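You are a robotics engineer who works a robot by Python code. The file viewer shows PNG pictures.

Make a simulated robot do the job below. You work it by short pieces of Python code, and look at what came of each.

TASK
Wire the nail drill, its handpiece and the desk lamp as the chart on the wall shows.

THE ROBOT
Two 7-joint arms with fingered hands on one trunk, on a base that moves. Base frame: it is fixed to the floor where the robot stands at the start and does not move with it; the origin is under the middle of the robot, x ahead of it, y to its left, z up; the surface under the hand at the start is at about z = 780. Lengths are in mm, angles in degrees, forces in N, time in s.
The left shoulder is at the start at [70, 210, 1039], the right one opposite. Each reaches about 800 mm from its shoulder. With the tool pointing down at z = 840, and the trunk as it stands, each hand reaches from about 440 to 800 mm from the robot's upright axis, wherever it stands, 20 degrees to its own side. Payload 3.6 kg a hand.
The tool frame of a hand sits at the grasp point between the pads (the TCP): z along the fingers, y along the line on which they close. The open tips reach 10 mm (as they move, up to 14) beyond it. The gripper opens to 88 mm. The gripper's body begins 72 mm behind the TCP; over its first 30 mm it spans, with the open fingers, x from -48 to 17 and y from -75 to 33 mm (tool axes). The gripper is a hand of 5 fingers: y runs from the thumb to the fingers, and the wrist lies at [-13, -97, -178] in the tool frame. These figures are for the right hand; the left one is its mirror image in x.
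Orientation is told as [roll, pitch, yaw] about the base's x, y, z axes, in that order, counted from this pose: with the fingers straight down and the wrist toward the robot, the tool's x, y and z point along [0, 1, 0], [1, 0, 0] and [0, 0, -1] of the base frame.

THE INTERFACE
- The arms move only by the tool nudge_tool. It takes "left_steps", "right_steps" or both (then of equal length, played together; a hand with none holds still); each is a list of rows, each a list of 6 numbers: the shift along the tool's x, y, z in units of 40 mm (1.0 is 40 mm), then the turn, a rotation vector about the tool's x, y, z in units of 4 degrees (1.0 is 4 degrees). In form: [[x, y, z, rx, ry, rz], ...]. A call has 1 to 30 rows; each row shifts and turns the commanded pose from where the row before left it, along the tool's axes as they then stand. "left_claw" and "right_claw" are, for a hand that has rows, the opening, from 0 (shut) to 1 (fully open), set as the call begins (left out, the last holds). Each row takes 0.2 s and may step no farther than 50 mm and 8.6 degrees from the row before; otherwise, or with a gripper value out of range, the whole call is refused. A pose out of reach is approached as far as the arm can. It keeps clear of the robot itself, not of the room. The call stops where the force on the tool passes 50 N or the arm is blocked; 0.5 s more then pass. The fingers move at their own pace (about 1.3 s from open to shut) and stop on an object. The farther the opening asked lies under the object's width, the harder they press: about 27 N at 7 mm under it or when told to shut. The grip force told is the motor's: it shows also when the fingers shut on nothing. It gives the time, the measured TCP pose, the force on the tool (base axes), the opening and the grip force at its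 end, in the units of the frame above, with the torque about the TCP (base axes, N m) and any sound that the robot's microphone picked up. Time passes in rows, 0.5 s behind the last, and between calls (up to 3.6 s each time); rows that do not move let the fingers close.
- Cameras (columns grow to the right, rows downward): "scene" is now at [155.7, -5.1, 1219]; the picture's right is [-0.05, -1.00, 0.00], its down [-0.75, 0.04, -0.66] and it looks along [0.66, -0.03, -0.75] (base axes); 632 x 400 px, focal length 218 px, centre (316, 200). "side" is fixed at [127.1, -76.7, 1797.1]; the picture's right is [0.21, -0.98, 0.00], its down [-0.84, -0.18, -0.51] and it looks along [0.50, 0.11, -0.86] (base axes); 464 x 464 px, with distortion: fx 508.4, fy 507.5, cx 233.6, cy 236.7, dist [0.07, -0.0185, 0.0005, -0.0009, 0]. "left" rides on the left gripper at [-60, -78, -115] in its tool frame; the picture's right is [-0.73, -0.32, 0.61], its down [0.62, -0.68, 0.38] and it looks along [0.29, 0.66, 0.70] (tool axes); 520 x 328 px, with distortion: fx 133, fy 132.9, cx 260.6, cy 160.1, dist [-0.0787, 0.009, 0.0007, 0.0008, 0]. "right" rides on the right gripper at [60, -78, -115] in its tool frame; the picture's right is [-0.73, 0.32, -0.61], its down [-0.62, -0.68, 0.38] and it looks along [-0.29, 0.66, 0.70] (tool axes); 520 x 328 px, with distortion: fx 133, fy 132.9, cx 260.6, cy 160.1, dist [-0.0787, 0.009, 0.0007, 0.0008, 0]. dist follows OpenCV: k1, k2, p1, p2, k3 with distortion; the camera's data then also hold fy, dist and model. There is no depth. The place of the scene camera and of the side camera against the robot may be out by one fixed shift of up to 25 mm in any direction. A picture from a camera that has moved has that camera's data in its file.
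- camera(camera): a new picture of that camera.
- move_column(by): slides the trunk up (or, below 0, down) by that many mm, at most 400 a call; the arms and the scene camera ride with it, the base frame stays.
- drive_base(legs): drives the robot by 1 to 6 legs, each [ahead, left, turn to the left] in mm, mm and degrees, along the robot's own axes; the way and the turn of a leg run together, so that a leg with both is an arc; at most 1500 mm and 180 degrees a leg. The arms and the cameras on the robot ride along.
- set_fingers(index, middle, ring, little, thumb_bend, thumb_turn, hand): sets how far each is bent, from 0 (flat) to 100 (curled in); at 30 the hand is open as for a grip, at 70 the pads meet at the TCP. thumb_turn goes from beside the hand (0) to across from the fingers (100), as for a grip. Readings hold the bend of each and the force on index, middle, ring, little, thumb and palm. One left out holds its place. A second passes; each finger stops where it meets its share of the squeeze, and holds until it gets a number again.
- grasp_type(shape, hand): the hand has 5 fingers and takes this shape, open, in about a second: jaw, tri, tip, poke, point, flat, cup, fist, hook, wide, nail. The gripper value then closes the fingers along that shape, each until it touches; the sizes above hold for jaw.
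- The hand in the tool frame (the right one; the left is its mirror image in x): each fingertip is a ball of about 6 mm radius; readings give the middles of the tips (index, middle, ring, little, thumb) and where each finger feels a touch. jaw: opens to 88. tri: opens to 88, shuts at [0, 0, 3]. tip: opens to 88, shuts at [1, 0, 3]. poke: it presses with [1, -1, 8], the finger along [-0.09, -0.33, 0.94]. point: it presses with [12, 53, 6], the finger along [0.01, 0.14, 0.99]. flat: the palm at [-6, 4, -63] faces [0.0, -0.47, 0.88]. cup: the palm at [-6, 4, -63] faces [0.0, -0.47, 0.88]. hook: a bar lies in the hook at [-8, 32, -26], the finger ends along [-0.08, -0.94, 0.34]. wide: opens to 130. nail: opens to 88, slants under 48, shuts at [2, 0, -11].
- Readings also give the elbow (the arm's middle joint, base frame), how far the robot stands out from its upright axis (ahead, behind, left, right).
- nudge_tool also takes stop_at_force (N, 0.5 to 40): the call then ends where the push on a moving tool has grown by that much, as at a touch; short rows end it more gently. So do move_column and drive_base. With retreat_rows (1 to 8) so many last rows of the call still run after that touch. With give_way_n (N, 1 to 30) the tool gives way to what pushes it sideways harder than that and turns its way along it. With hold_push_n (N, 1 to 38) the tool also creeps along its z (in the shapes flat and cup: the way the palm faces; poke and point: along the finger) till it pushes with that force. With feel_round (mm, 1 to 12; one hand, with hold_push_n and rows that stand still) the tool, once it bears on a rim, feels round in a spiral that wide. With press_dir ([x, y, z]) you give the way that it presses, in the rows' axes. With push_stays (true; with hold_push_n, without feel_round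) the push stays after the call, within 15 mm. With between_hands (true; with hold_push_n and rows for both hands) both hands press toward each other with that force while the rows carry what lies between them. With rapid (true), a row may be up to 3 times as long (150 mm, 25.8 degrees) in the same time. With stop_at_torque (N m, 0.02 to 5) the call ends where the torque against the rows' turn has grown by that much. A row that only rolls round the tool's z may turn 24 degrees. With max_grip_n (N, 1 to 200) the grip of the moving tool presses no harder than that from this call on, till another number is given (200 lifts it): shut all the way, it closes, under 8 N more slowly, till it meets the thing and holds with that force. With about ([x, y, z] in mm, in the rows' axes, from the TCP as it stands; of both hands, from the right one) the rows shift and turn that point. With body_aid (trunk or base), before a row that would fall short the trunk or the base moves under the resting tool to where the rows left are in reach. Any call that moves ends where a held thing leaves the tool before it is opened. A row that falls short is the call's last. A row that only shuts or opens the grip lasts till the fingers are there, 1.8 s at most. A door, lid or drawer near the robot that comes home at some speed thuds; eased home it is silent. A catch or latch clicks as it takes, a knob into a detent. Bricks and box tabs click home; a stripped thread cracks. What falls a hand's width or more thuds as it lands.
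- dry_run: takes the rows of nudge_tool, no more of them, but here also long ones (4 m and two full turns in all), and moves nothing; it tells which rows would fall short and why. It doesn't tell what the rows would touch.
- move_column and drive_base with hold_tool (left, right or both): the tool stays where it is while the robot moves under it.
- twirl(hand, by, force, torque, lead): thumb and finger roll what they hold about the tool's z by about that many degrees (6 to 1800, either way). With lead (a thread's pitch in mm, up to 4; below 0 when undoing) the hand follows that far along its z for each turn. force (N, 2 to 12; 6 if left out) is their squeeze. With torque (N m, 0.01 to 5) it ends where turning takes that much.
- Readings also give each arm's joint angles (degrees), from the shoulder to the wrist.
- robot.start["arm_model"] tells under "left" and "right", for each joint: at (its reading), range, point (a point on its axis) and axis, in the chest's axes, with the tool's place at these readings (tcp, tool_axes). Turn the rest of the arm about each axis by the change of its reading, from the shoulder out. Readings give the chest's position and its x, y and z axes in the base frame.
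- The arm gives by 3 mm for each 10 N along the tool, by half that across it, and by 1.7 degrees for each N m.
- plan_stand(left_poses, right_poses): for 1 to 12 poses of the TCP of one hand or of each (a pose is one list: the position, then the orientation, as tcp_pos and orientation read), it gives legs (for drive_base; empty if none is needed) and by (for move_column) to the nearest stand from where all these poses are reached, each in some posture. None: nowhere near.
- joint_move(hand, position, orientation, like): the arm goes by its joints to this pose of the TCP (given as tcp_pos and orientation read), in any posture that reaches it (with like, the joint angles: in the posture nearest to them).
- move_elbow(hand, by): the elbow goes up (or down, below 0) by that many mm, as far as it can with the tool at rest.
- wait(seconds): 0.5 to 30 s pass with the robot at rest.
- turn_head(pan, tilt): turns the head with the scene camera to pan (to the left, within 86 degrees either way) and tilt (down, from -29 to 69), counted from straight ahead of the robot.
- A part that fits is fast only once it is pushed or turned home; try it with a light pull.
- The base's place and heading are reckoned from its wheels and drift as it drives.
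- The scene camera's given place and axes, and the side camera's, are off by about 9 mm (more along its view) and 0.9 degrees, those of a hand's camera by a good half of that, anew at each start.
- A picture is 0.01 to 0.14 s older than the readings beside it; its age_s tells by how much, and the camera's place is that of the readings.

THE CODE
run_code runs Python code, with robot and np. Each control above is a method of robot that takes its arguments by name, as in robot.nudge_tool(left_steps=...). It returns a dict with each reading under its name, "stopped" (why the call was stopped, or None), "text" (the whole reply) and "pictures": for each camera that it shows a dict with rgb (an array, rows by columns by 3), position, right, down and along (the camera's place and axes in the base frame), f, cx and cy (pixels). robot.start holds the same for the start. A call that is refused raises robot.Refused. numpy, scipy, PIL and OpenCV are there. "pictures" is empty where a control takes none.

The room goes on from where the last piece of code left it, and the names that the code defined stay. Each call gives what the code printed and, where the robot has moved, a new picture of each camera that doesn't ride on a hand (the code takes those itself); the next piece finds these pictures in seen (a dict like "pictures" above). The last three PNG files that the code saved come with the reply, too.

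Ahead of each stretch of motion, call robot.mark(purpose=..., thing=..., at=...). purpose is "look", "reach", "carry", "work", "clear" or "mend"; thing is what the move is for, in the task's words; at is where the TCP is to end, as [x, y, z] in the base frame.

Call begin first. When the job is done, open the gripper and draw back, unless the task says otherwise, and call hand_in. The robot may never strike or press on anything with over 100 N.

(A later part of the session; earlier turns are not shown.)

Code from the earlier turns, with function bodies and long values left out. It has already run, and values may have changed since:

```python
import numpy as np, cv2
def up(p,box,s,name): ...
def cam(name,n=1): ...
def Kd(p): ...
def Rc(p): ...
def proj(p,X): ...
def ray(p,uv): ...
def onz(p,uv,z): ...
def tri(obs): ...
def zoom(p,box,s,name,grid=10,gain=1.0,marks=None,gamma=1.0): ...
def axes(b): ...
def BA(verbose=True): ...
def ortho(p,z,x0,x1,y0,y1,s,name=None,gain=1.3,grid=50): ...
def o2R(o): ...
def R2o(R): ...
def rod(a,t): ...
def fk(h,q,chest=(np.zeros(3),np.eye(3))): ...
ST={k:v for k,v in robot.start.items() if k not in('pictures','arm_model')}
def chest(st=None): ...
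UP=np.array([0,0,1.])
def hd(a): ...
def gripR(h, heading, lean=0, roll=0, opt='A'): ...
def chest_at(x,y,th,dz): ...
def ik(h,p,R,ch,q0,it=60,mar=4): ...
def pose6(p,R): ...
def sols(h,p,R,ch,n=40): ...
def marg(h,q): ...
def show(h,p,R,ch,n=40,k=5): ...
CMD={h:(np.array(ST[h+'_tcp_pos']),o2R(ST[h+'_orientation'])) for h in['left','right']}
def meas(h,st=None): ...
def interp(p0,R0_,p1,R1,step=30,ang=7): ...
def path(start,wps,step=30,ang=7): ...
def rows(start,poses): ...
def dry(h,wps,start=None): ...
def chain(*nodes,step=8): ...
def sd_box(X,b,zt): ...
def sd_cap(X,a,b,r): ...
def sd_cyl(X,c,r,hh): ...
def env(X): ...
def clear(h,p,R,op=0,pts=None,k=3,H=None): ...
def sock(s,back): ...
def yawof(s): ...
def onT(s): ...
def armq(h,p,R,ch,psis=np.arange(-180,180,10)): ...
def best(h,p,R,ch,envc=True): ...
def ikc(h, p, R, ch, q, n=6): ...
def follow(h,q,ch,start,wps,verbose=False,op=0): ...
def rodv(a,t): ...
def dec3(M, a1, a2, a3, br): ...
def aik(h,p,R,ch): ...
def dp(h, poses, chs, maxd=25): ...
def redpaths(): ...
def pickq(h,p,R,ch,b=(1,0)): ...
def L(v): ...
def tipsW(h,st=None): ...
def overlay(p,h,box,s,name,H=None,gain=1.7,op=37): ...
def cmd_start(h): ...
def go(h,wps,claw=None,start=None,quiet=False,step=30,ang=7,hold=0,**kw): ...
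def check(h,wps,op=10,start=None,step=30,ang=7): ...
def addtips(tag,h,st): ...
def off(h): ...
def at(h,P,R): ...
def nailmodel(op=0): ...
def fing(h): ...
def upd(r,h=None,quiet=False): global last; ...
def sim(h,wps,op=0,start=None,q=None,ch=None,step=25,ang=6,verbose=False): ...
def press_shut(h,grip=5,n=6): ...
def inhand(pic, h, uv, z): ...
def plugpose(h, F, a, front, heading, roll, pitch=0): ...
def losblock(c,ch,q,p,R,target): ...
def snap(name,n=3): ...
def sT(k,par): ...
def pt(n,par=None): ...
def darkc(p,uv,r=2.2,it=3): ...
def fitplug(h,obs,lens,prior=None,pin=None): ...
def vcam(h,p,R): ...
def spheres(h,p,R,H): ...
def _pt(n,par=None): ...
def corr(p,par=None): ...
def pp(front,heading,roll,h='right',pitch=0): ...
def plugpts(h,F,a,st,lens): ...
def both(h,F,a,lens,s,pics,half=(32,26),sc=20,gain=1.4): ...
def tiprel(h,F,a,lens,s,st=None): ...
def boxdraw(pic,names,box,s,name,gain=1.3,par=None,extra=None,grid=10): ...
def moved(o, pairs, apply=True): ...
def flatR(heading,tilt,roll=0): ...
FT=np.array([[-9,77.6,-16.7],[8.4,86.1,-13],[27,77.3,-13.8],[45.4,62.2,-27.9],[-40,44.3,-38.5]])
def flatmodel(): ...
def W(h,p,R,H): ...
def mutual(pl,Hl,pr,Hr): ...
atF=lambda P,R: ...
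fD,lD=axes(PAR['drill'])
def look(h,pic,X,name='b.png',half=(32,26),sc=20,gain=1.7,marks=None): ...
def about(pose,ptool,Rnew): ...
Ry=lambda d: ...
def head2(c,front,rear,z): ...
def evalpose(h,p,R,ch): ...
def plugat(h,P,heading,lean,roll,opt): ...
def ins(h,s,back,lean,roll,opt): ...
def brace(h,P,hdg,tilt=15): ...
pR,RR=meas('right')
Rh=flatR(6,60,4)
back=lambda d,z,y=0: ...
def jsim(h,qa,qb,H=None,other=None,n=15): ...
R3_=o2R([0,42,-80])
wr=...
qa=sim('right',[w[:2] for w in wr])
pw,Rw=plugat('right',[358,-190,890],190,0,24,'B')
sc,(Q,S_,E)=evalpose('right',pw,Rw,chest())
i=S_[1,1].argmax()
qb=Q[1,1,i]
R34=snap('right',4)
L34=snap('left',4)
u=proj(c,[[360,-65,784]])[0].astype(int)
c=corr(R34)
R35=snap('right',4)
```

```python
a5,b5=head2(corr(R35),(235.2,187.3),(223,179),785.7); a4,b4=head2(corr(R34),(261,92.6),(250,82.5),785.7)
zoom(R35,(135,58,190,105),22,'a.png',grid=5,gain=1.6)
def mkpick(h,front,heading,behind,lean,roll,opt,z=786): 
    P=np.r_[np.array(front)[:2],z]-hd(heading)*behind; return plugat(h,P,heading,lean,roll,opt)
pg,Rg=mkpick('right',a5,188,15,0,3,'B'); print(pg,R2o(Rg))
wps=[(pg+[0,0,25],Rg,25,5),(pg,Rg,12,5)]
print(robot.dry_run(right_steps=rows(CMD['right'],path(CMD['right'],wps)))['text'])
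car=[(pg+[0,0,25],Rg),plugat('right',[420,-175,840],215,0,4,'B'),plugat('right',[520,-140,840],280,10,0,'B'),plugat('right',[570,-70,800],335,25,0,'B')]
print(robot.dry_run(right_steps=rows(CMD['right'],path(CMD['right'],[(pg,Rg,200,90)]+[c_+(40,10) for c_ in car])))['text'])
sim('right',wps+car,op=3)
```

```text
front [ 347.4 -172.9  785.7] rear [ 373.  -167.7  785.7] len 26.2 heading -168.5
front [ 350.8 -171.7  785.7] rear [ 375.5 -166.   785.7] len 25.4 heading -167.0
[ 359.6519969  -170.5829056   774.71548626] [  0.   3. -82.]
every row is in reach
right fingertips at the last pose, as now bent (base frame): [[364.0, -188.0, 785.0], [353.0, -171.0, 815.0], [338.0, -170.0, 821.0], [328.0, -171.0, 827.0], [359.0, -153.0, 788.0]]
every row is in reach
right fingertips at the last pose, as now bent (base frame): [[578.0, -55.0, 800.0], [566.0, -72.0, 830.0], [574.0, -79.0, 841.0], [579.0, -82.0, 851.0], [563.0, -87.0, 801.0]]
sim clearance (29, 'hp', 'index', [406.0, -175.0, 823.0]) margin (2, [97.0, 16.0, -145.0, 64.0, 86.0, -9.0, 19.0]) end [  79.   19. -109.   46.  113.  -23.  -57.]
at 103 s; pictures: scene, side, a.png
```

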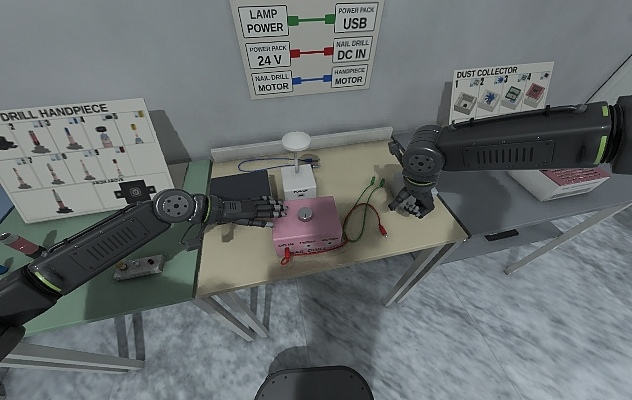

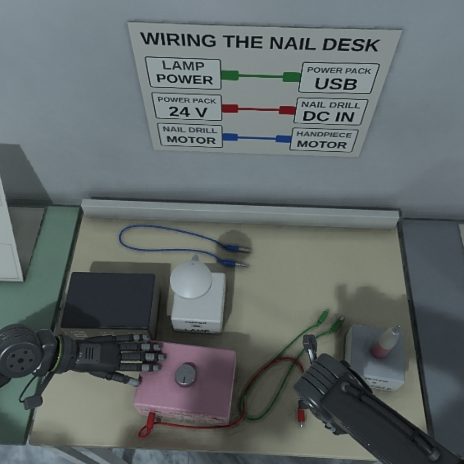

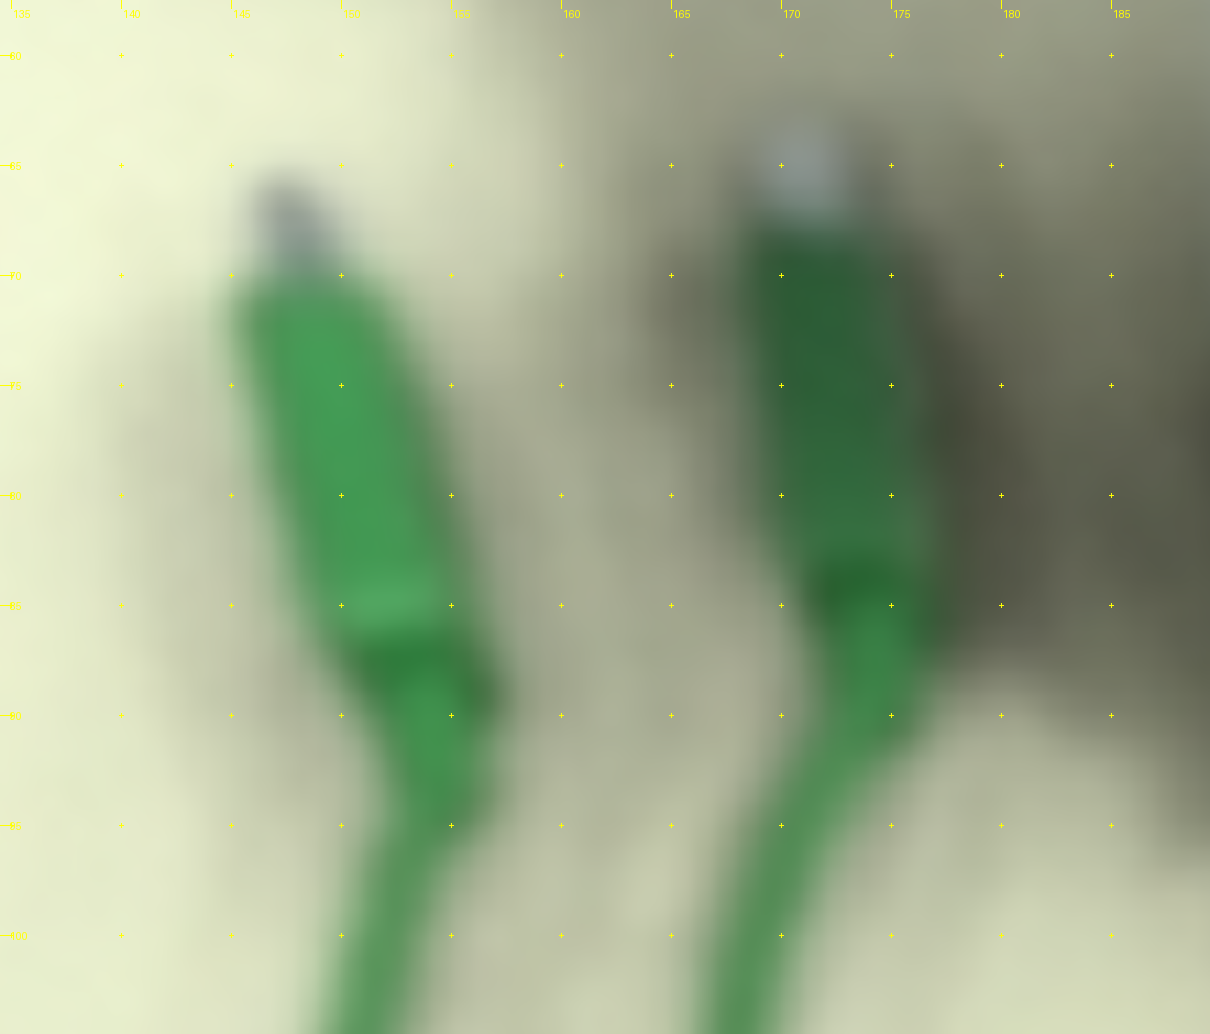

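```python
pg,Rg=mkpick('right',(a5*2+a4)/3,191,15,0,1,'B')
print(robot.dry_run(right_steps=rows(CMD['right'],path(CMD['right'],[(pg+[0,0,22],Rg,25,5),(pg-[0,0,4],Rg,12,5)])))['text'])
r=go('right',[(pg+[0,0,22],Rg,25,5)],claw=0.24)
print(off('right'),tipsW('right')[[0,4]].round(1))
R36=snap('right',4); look('right',R36,[362,-169,786],'b.png',half=(30,26),sc=20,marks=list(tipsW('right')[[0,4]])+[a5,b5])
```

```text
every row is in reach
right fingertips at the last pose, as now bent (base frame): [[366.0, -187.0, 781.0], [354.0, -170.0, 811.0], [339.0, -169.0, 817.0], [329.0, -170.0, 823.0], [360.0, -153.0, 783.0]]
t 104.8 stopped: None
  right [361.3, -169.6, 798.0] [0.0, 1.1, -79.1] F [-0.6, -0.6, 0.3] T [0.03, -0.01, 0.02] open 21.2 grip 0.1 q [103.0, 23.0, -140.0, 99.0, 78.0, -77.0, 157.0]
  > right joints allow a turn about the tool's z of: [50.0, -110.0]
[-0.57865848 -0.31895159 -1.29827896] [[ 367.1 -186.   808.2]
 [ 359.8 -153.1  810.3]]
at 105 s; pictures: scene, side, b.png
```

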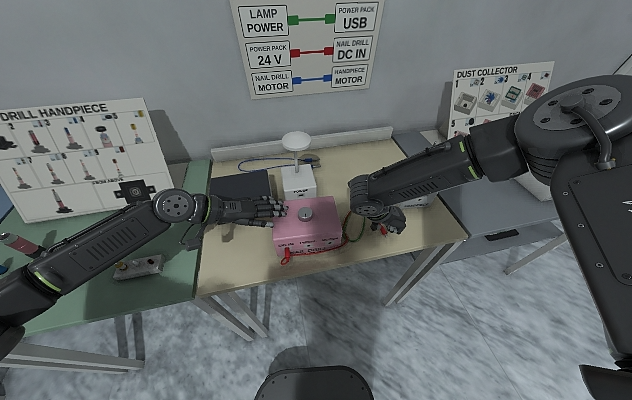

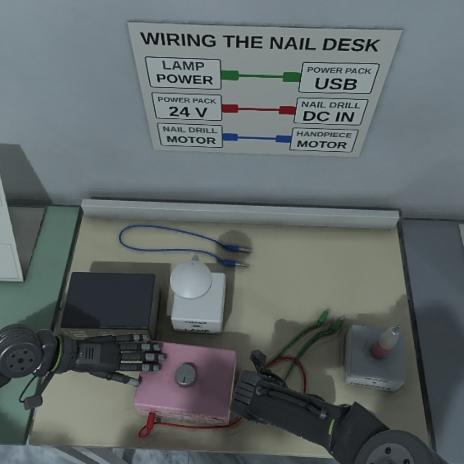

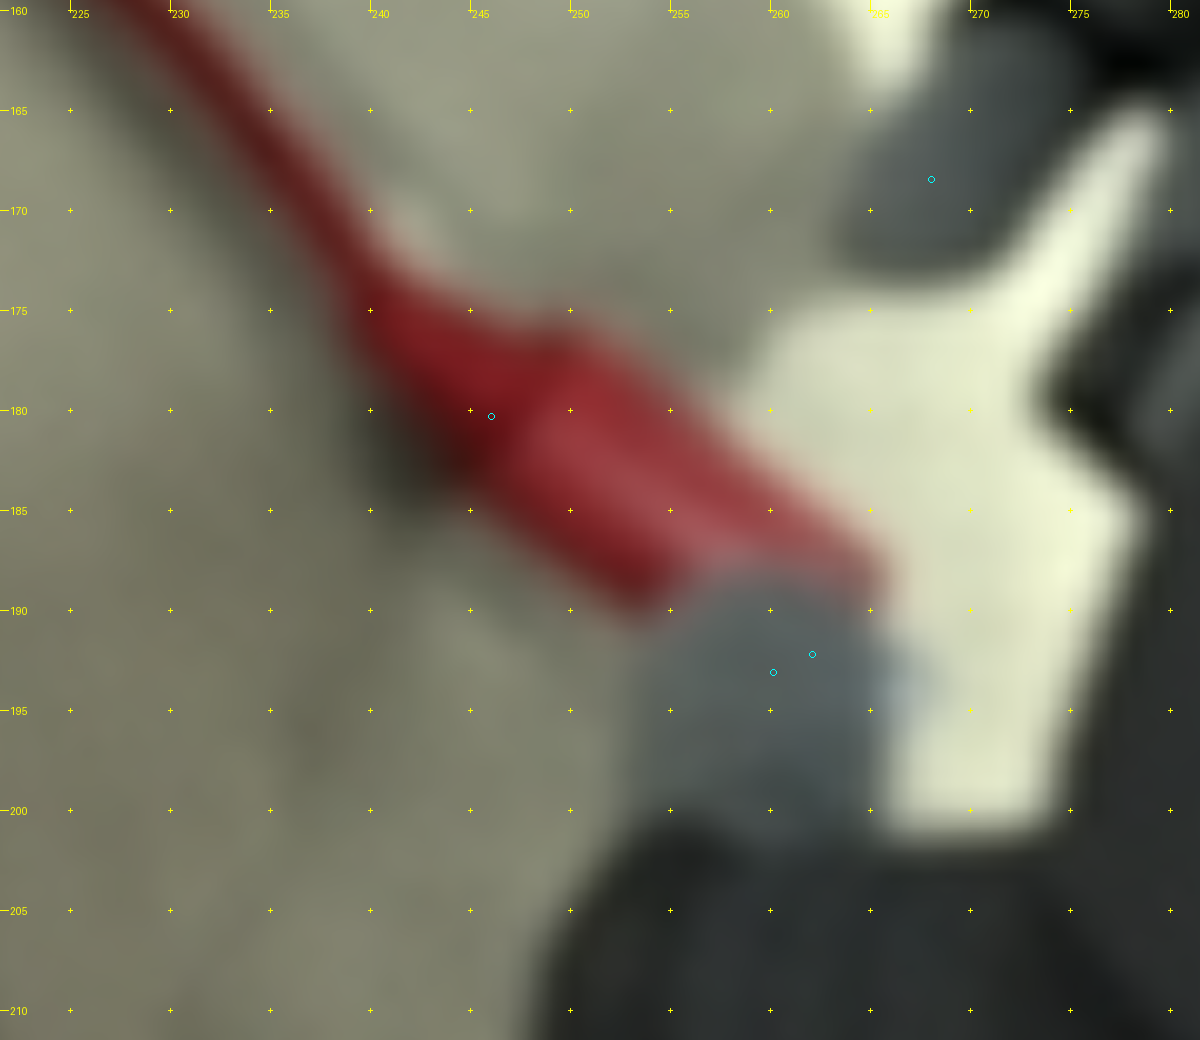

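```python
def pinch(h,pg,Rg,grip=5,down=4):
    r=go(h,[(pg+[0,0,6],Rg,8,5),(pg-[0,0,down],Rg,2,5)],stop_at_force=3)
    print(tipsW(h)[[0,4]].round(1),ST[h+'_finger forces'])
    if not r['stopped']: print('NO TOUCH'); return False
    r=upd(robot.nudge_tool(**{h+'_steps':[[0]*6]*8,h+'_claw':0.0},max_grip_n=grip,hold_push_n=3,press_dir=[float(v) for v in meas(h)[1].T@-UP]),h)
    CMD[h]=meas(h); fing(h); print(tipsW(h)[[0,4]].round(1)); return True
pg=pg+[0,-0.8,0]
robot.mark(purpose='reach',thing='free red plug',at=L(pg))
pinch('right',pg,Rg)
R37=snap('right',4); look('right',R37,[362,-169,786],'b.png',half=(30,26),sc=20,marks=list(tipsW('right')[[0,4]])+[a5,b5])
```

```text
t 107.0 stopped: stopped in row 8 (right hand): the force on the tool changed by as much as was asked; the commanded pose now lies on the row's line, as far along as the tool got
  right [360.7, -170.7, 775.7] [0.0, 1.1, -79.1] F [-1.1, -0.5, 2.6] T [-0.02, 0.0, -0.01] open 21.5 grip 0.1 q [100.0, 22.0, -140.0, 97.0, 76.0, -76.0, 157.0]
  > right joints allow a turn about the tool's z of: [50.0, -110.0]
  > stopped in row 8 (right hand): the force on the tool changed by as much as was asked; the commanded pose now lies on the row's line, as far along as the tool got
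[[ 366.5 -187.1  785.9]
 [ 359.2 -154.2  788. ]] [1.9, 0.0, 0.0, 0.0, 0.1, 0.0]
t 109.9 stopped: None
  right [360.3, -170.9, 774.3] [0.0, 1.0, -79.1] F [-0.6, 1.5, 3.3] T [-0.03, -0.04, -0.05] open 9.3 grip 4.8 q [99.0, 22.0, -140.0, 97.0, 76.0, -75.0, 157.0]
  > right joints allow a turn about the tool's z of: [50.0, -110.0]
  tips [[3.0, 9.2, -10.8], [2.9, -12.0, -12.0]] ff [7.2, 0.0, 0.1, 0.1, 4.3, 0.0] touch [[3.8, 8.0, -9.3], None, None, None, [2.0, -7.5, -12.4]]
[[ 365.  -179.6  784.9]
 [ 360.9 -158.8  786.5]]
at 110 s; pictures: scene, side, b.png
```

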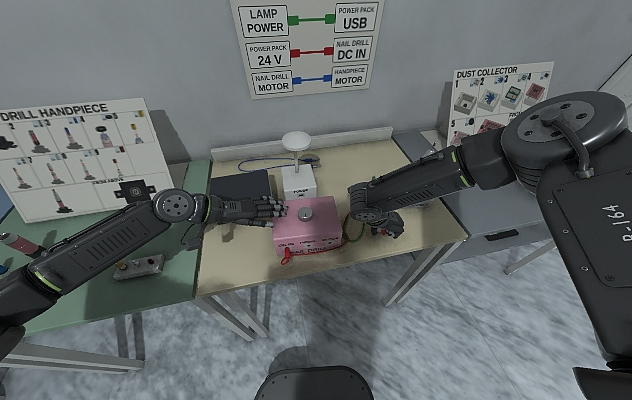

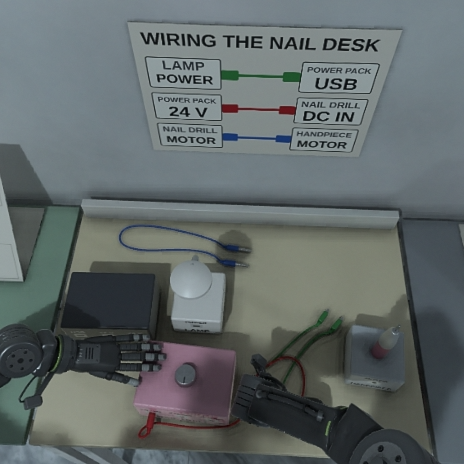

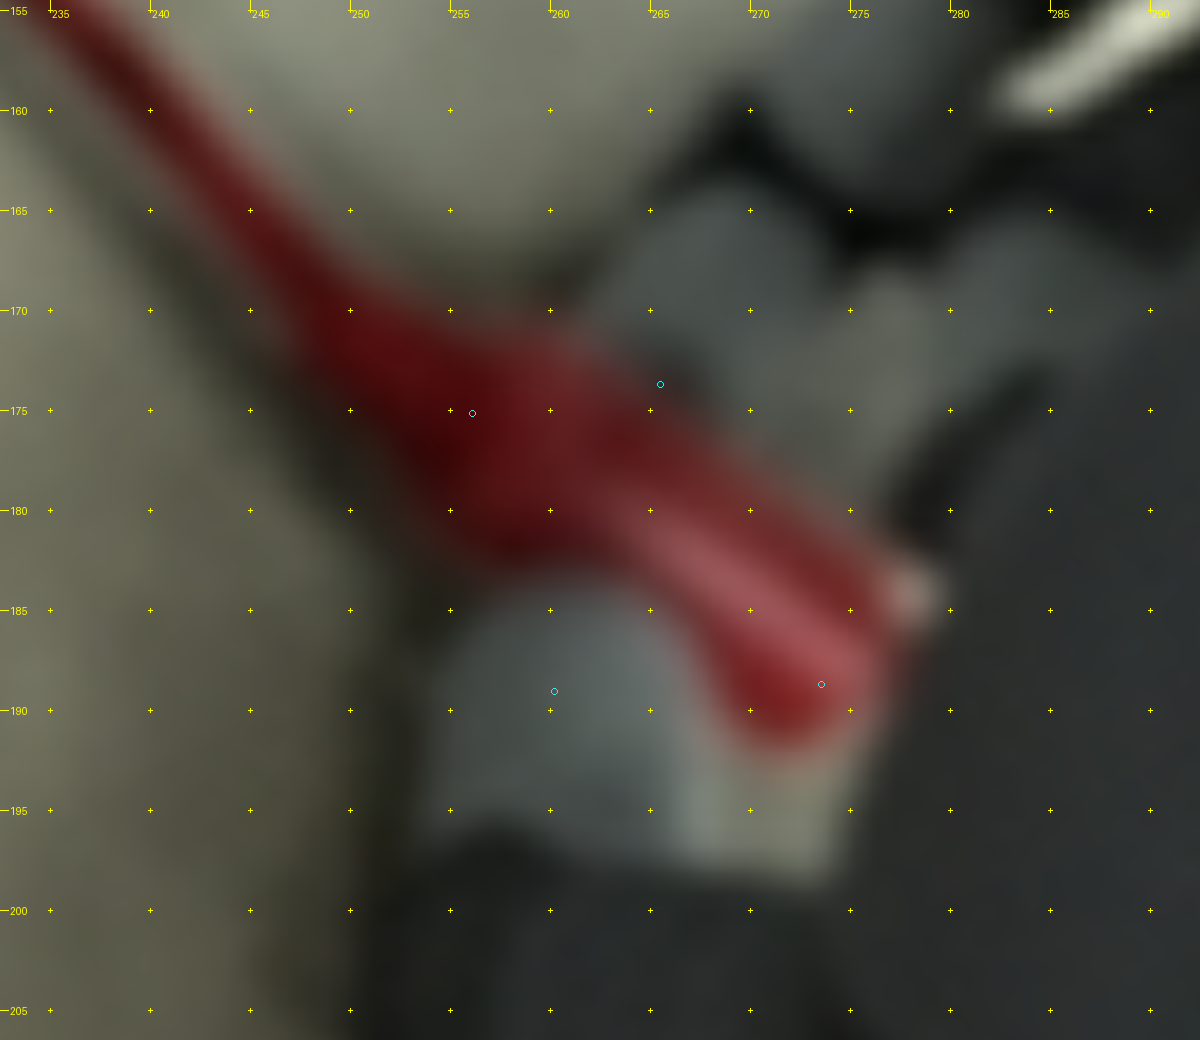

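```python
p_,R_=CMD['right']
car=[(p_+[0,0,24],R_,8,5),plugat('right',[410,-172,860],212,0,6,'B')+(28,7),plugat('right',[495,-140,865],270,8,3,'B')+(28,7),plugat('right',[550,-75,840],320,20,0,'B')+(28,7),plugat('right',[568,-58,797],335,24,0,'B')+(20,7)]
ps=path(CMD['right'],car); print(len(ps),min(clear('right',*x,0,None,1)[0] for x in ps)); t_=robot.dry_run(right_steps=rows(CMD['right'],ps))['text']; print(t_)
if t_.startswith('every'):
    robot.mark(purpose='carry',thing='free red plug (unwind it from the green cable)',at=L(car[-1][0]))
    r=go('right',car); fing('right')
    R38=snap('right',4); zoom(R38,(0,0,520,328),3,'a.png',grid=20,gain=1.4)
```

```text
27 (40, 'lamp', 'index')
every row is in reach
right fingertips at the last pose, as now bent (base frame): [[572.0, -49.0, 796.0], [562.0, -57.0, 834.0], [571.0, -63.0, 845.0], [577.0, -67.0, 852.0], [564.0, -68.0, 797.0]]
t 115.9 stopped: None
  right [576.2, -62.0, 786.6] [-23.8, 0.4, 65.2] F [0.4, 0.0, -0.3] T [-0.01, 0.0, 0.01] open 9.2 grip 5.2 q [76.0, 18.0, -103.0, 46.0, 105.0, -27.0, -53.0]
  > right joints allow a turn about the tool's z of: [0.0, -20.0]
  tips [[3.0, 9.2, -10.8], [3.5, -13.8, -11.9]] ff [3.7, 0.0, 0.0, 0.1, 3.7, 0.1] touch [[2.7, 4.8, -10.9], None, None, None, [2.8, -7.2, -12.2]]
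at 116 s; pictures: scene, side, a.png
```

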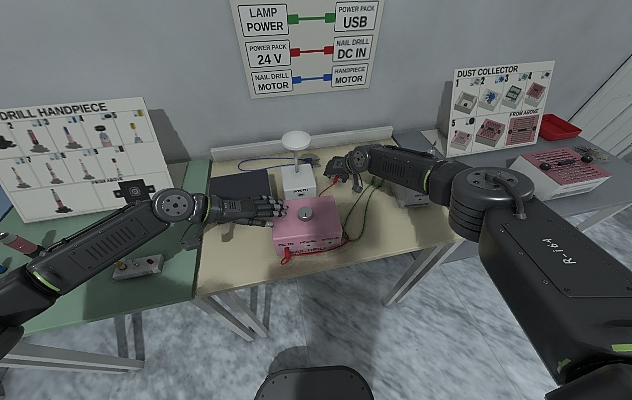

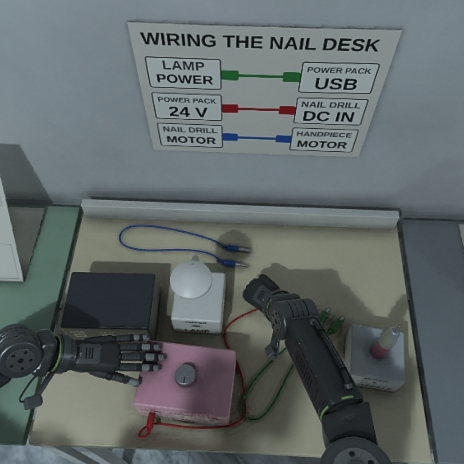

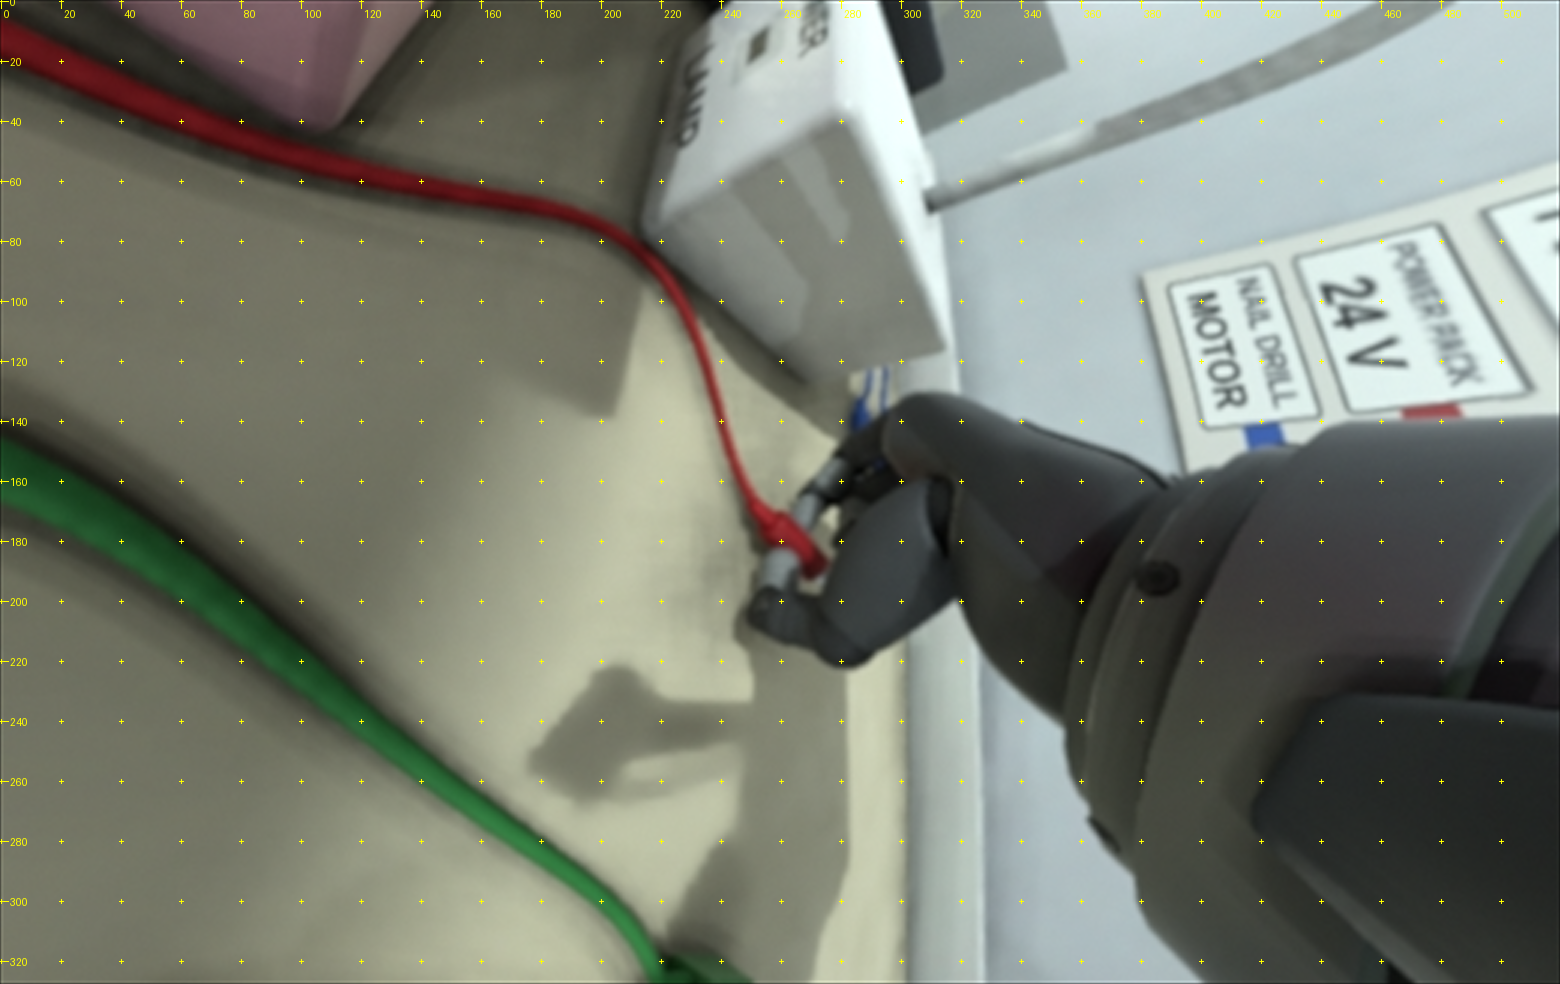

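```python
p_,R_=CMD['right']
r=go('right',[(p_+[2,-4,-7],R_,4,5),(p_+[2,-4,-15],R_,2,5)],stop_at_force=3); fing('right'); print(tipsW('right')[[0,4]].round(1))
R39=snap('right',4); look('right',R39,tipsW('right')[[0,4]].mean(0),'b.png',half=(30,26),sc=20,marks=list(tipsW('right')[[0,4]]))
```

```text
t 117.9 stopped: stopped in row 7 (right hand): the force on the tool changed by as much as was asked; the commanded pose now lies on the row's line, as far along as the tool got
  right [578.3, -64.0, 777.9] [-24.0, 0.4, 65.1] F [0.9, -1.7, 2.1] T [0.03, 0.04, -0.01] open 9.3 grip 5.3 q [75.0, 17.0, -101.0, 43.0, 106.0, -27.0, -57.0]
  > right joints allow a turn about the tool's z of: [0.0, -10.0]
  > stopped in row 7 (right hand): the force on the tool changed by as much as was asked; the commanded pose now lies on the row's line, as far along as the tool got
  tips [[3.0, 9.2, -10.8], [1.8, -11.7, -11.7]] ff [4.4, 0.2, 0.0, 0.1, 5.6, 0.1] touch [[2.9, 4.6, -10.2], None, None, None, [3.1, -7.4, -9.7]]
[[575.7 -52.6 786.5]
 [567.6 -71.9 787.9]]
at 118 s; pictures: scene, side, b.png
```

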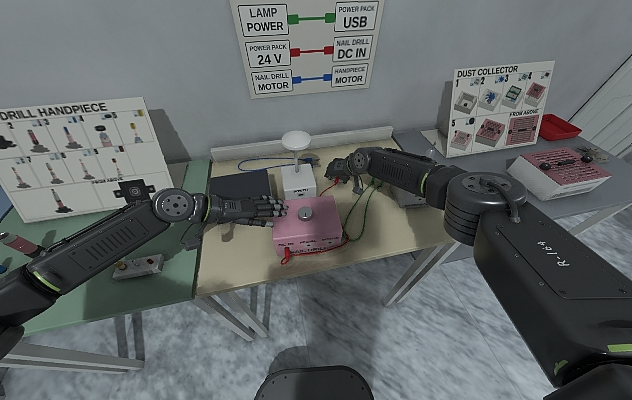

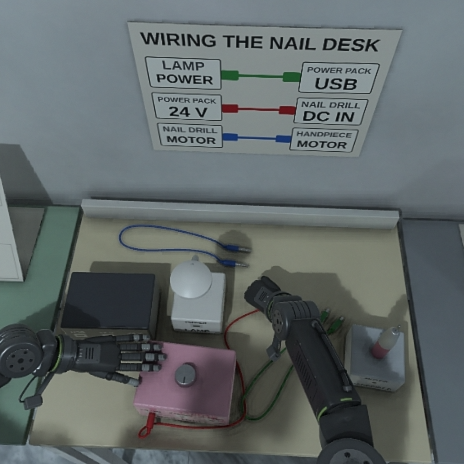

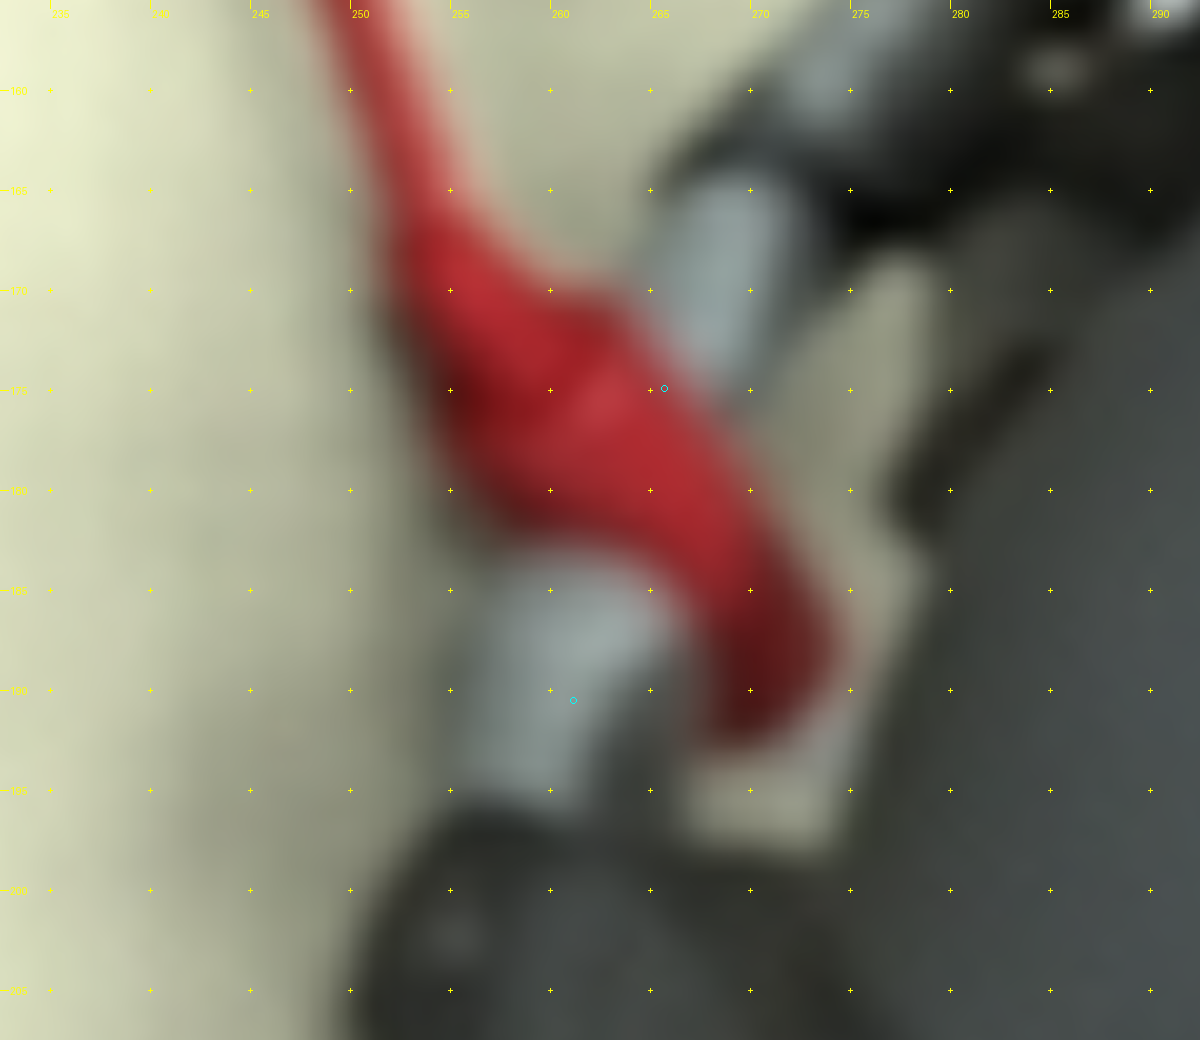

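```python
p_,R_=CMD['right']=meas('right')
hov=plugat('right',[556,-172,845],-25,35,0,'B')
wr=[(p_+[0,0,.5],R_,1,5),(p_+[0,0,1],R_,1,5),(p_+[0,0,2],R_,1,5),(p_+[0,0,28],R_,13,5),hov+(28,7)]
ps=path(CMD['right'],wr); sim('right',[w[:2] for w in wr],op=6); t_=robot.dry_run(right_steps=rows(CMD['right'],ps))['text']; print(t_)
if t_.startswith('every'):
    robot.mark(purpose='reach',thing='green plug',at=L(hov[0]-[0,0,59]))
    r=go('right',wr,claw=0.25)
    R40=snap('right',4); zoom(R40,(0,0,520,328),3,'a.png',grid=20,gain=1.4); D40=snap('side',4); zoom(D40,(125,270,365,445),5,'b.png',grid=20,gain=1.4)
```

```text
sim clearance (27, 'hp', 'thumb', [564.0, -176.0, 837.0]) margin (37, [84.0, 38.0, -110.0, 68.0, 92.0, -18.0, -46.0]) end [  84.   38. -110.   68.   92.  -18.  -46.]
every row is in reach
right fingertips at the last pose, as now bent (base frame): [[558.0, -164.0, 844.0], [541.0, -169.0, 880.0], [548.0, -174.0, 893.0], [553.0, -178.0, 902.0], [549.0, -184.0, 846.0]]
t 122.0 stopped: None
  right [562.5, -175.6, 836.9] [-35.1, -0.3, 65.2] F [0.5, 1.2, 0.2] T [-0.01, 0.02, 0.01] open 21.9 grip 0.0 q [84.0, 39.0, -109.0, 69.0, 91.0, -18.0, -45.0]
  > right joints allow a turn about the tool's z of: [0.0, 0.0]
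at 122 s; pictures: scene, side, a.png, b.png
```

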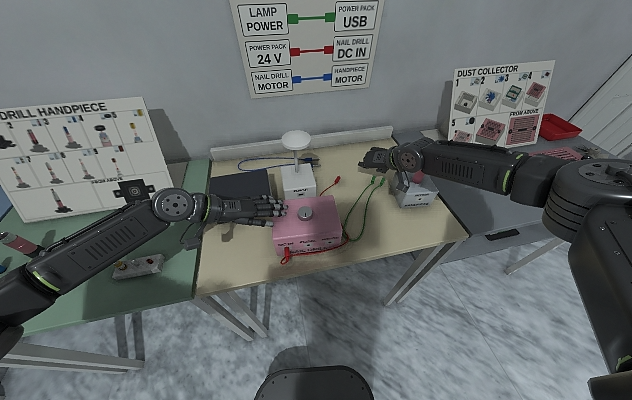

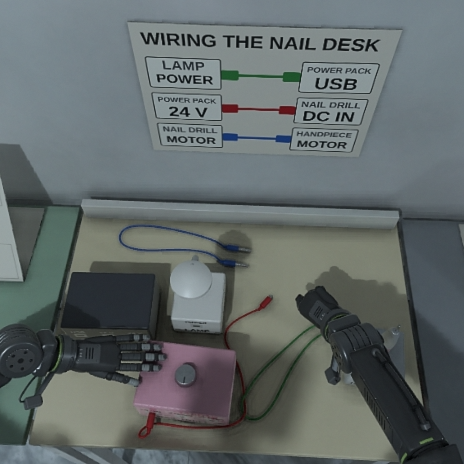

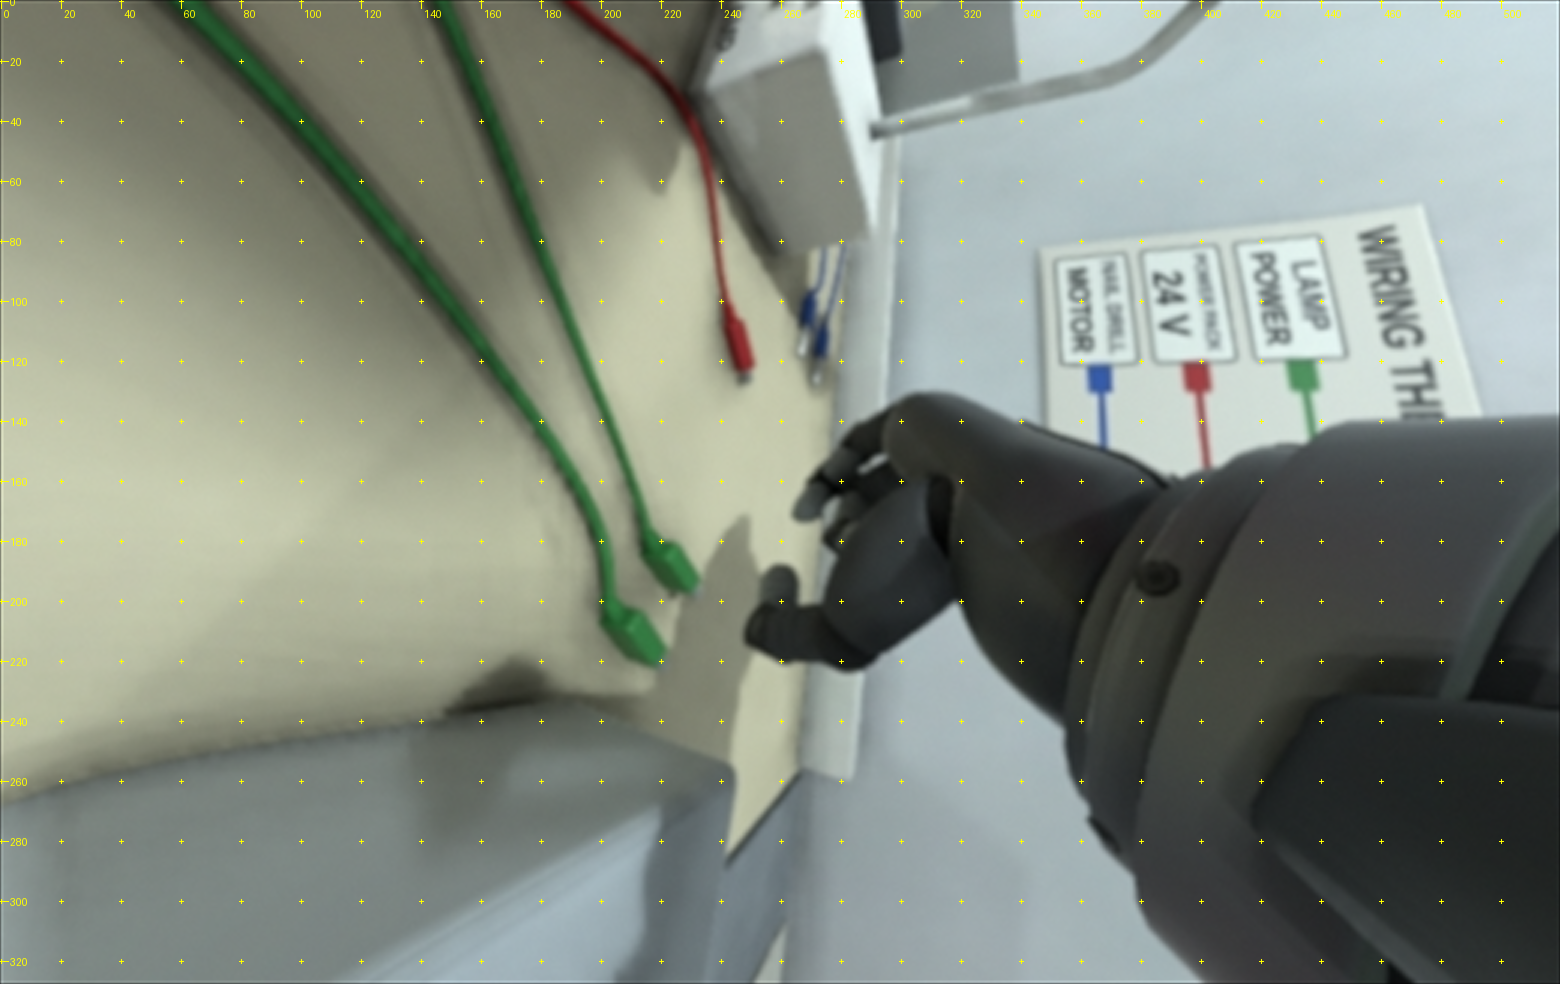

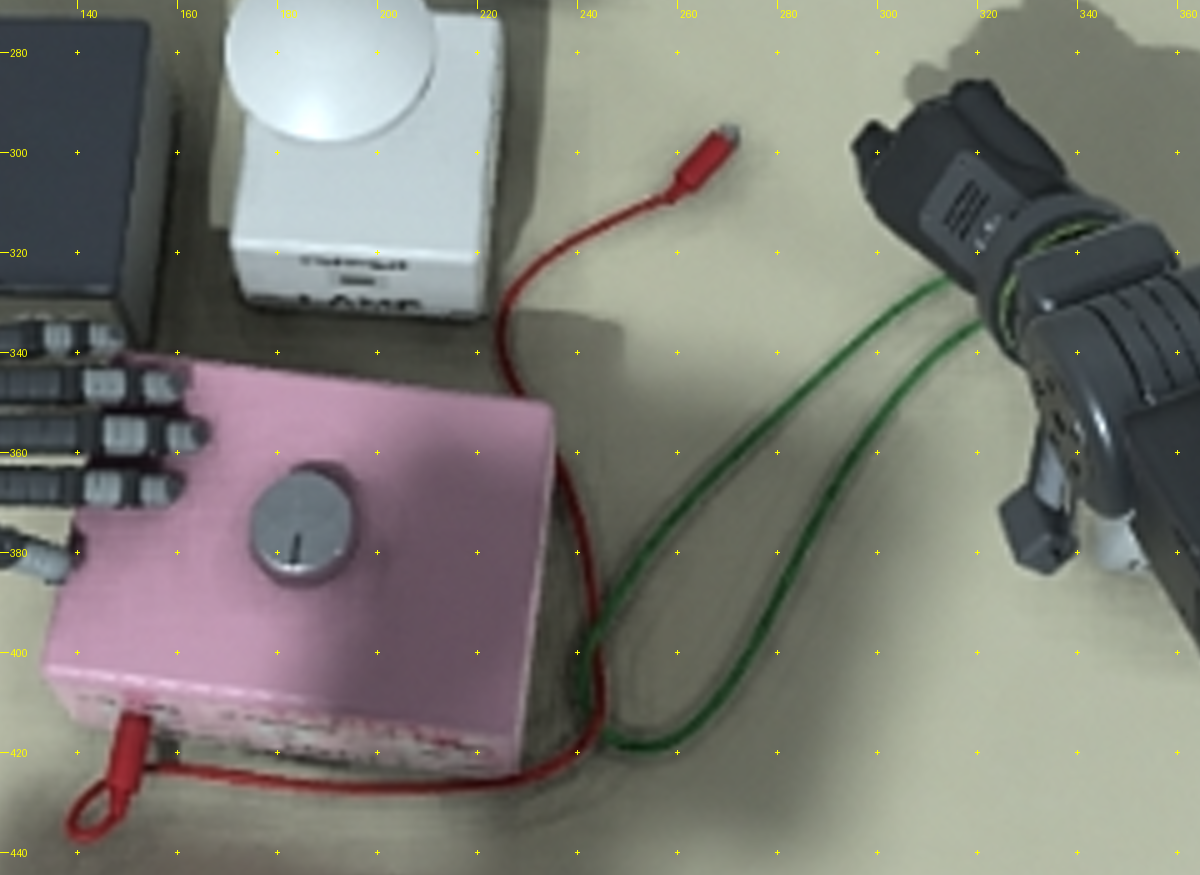

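```python
CMD['left']=meas('left'); pL,RL=CMD['left']
wl=[(pL+[0,0,35],RL,14,5),atF([420,100,925],flatR(-40,30,4))+(30,7),atF(back(30,895,3),Rh)+(30,7)]
Pl=path(CMD['left'],wl); print(len(Pl),[clear('left',p_-[0,0,10],R_,0,None,1,flatmodel())[0] for p_,R_ in Pl[2::2]])
t_=robot.dry_run(left_steps=rows(CMD['left'],path(CMD['left'],wl+[atF(back(28,846,3),Rh),atF(back(-15,846,3),Rh)])))['text']; print(t_, (FT@Rh.T+atF(back(-15,846,3),Rh)[0]).round(0).tolist())
if t_.startswith('every'):
    robot.mark(purpose='reach',thing='nail drill (to make room at the lamp socket)',at=L(atF(back(28,846,3),Rh)[0]))
    r=go('left',wl); print(off('left'),tipsW('left').round(0).tolist(),ST['left_bend'])
    L41=snap('left',4); zoom(L41,(0,0,520,328),3,'a.png',grid=20,gain=1.3)
```

```text
17 [(21, 'drill', 'ring'), (28, 'drill', 'middle'), (35, 'drill', 'middle'), (42, 'drill', 'middle'), (37, 'drill', 'middle'), (34, 'drill', 'index'), (31, 'drill', 'index'), (21, 'head', 'palm')]
every row is in reach
left fingertips at the last pose, as now bent (base frame): [[408.0, 41.0, 839.0], [412.0, 61.0, 832.0], [407.0, 79.0, 841.0], [397.0, 96.0, 861.0], [390.0, 14.0, 871.0]] [[403.0, 42.0, 853.0], [408.0, 59.0, 846.0], [400.0, 78.0, 852.0], [394.0, 95.0, 873.0], [388.0, 9.0, 888.0]]
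t 126.6 stopped: None
  left [373.8, 47.7, 913.3] [5.2, 32.6, 5.0] F [-0.5, -0.2, 0.0] T [0.0, 0.03, -0.01] open 0.0 grip 0.2 q [97.0, 12.0, -104.0, 80.0, 94.0, -81.0, 69.0]
  > left joints allow a turn about the tool's z of: [90.0, -40.0]
[-0.85160675  2.82880651 15.92355118] [[454.0, 42.0, 885.0], [457.0, 63.0, 880.0], [452.0, 81.0, 888.0], [442.0, 97.0, 908.0], [436.0, 15.0, 919.0]] [0.0, 1.0, 0.0, 0.0, 32.0, 0.0]
at 127 s; pictures: scene, side, a.png
```

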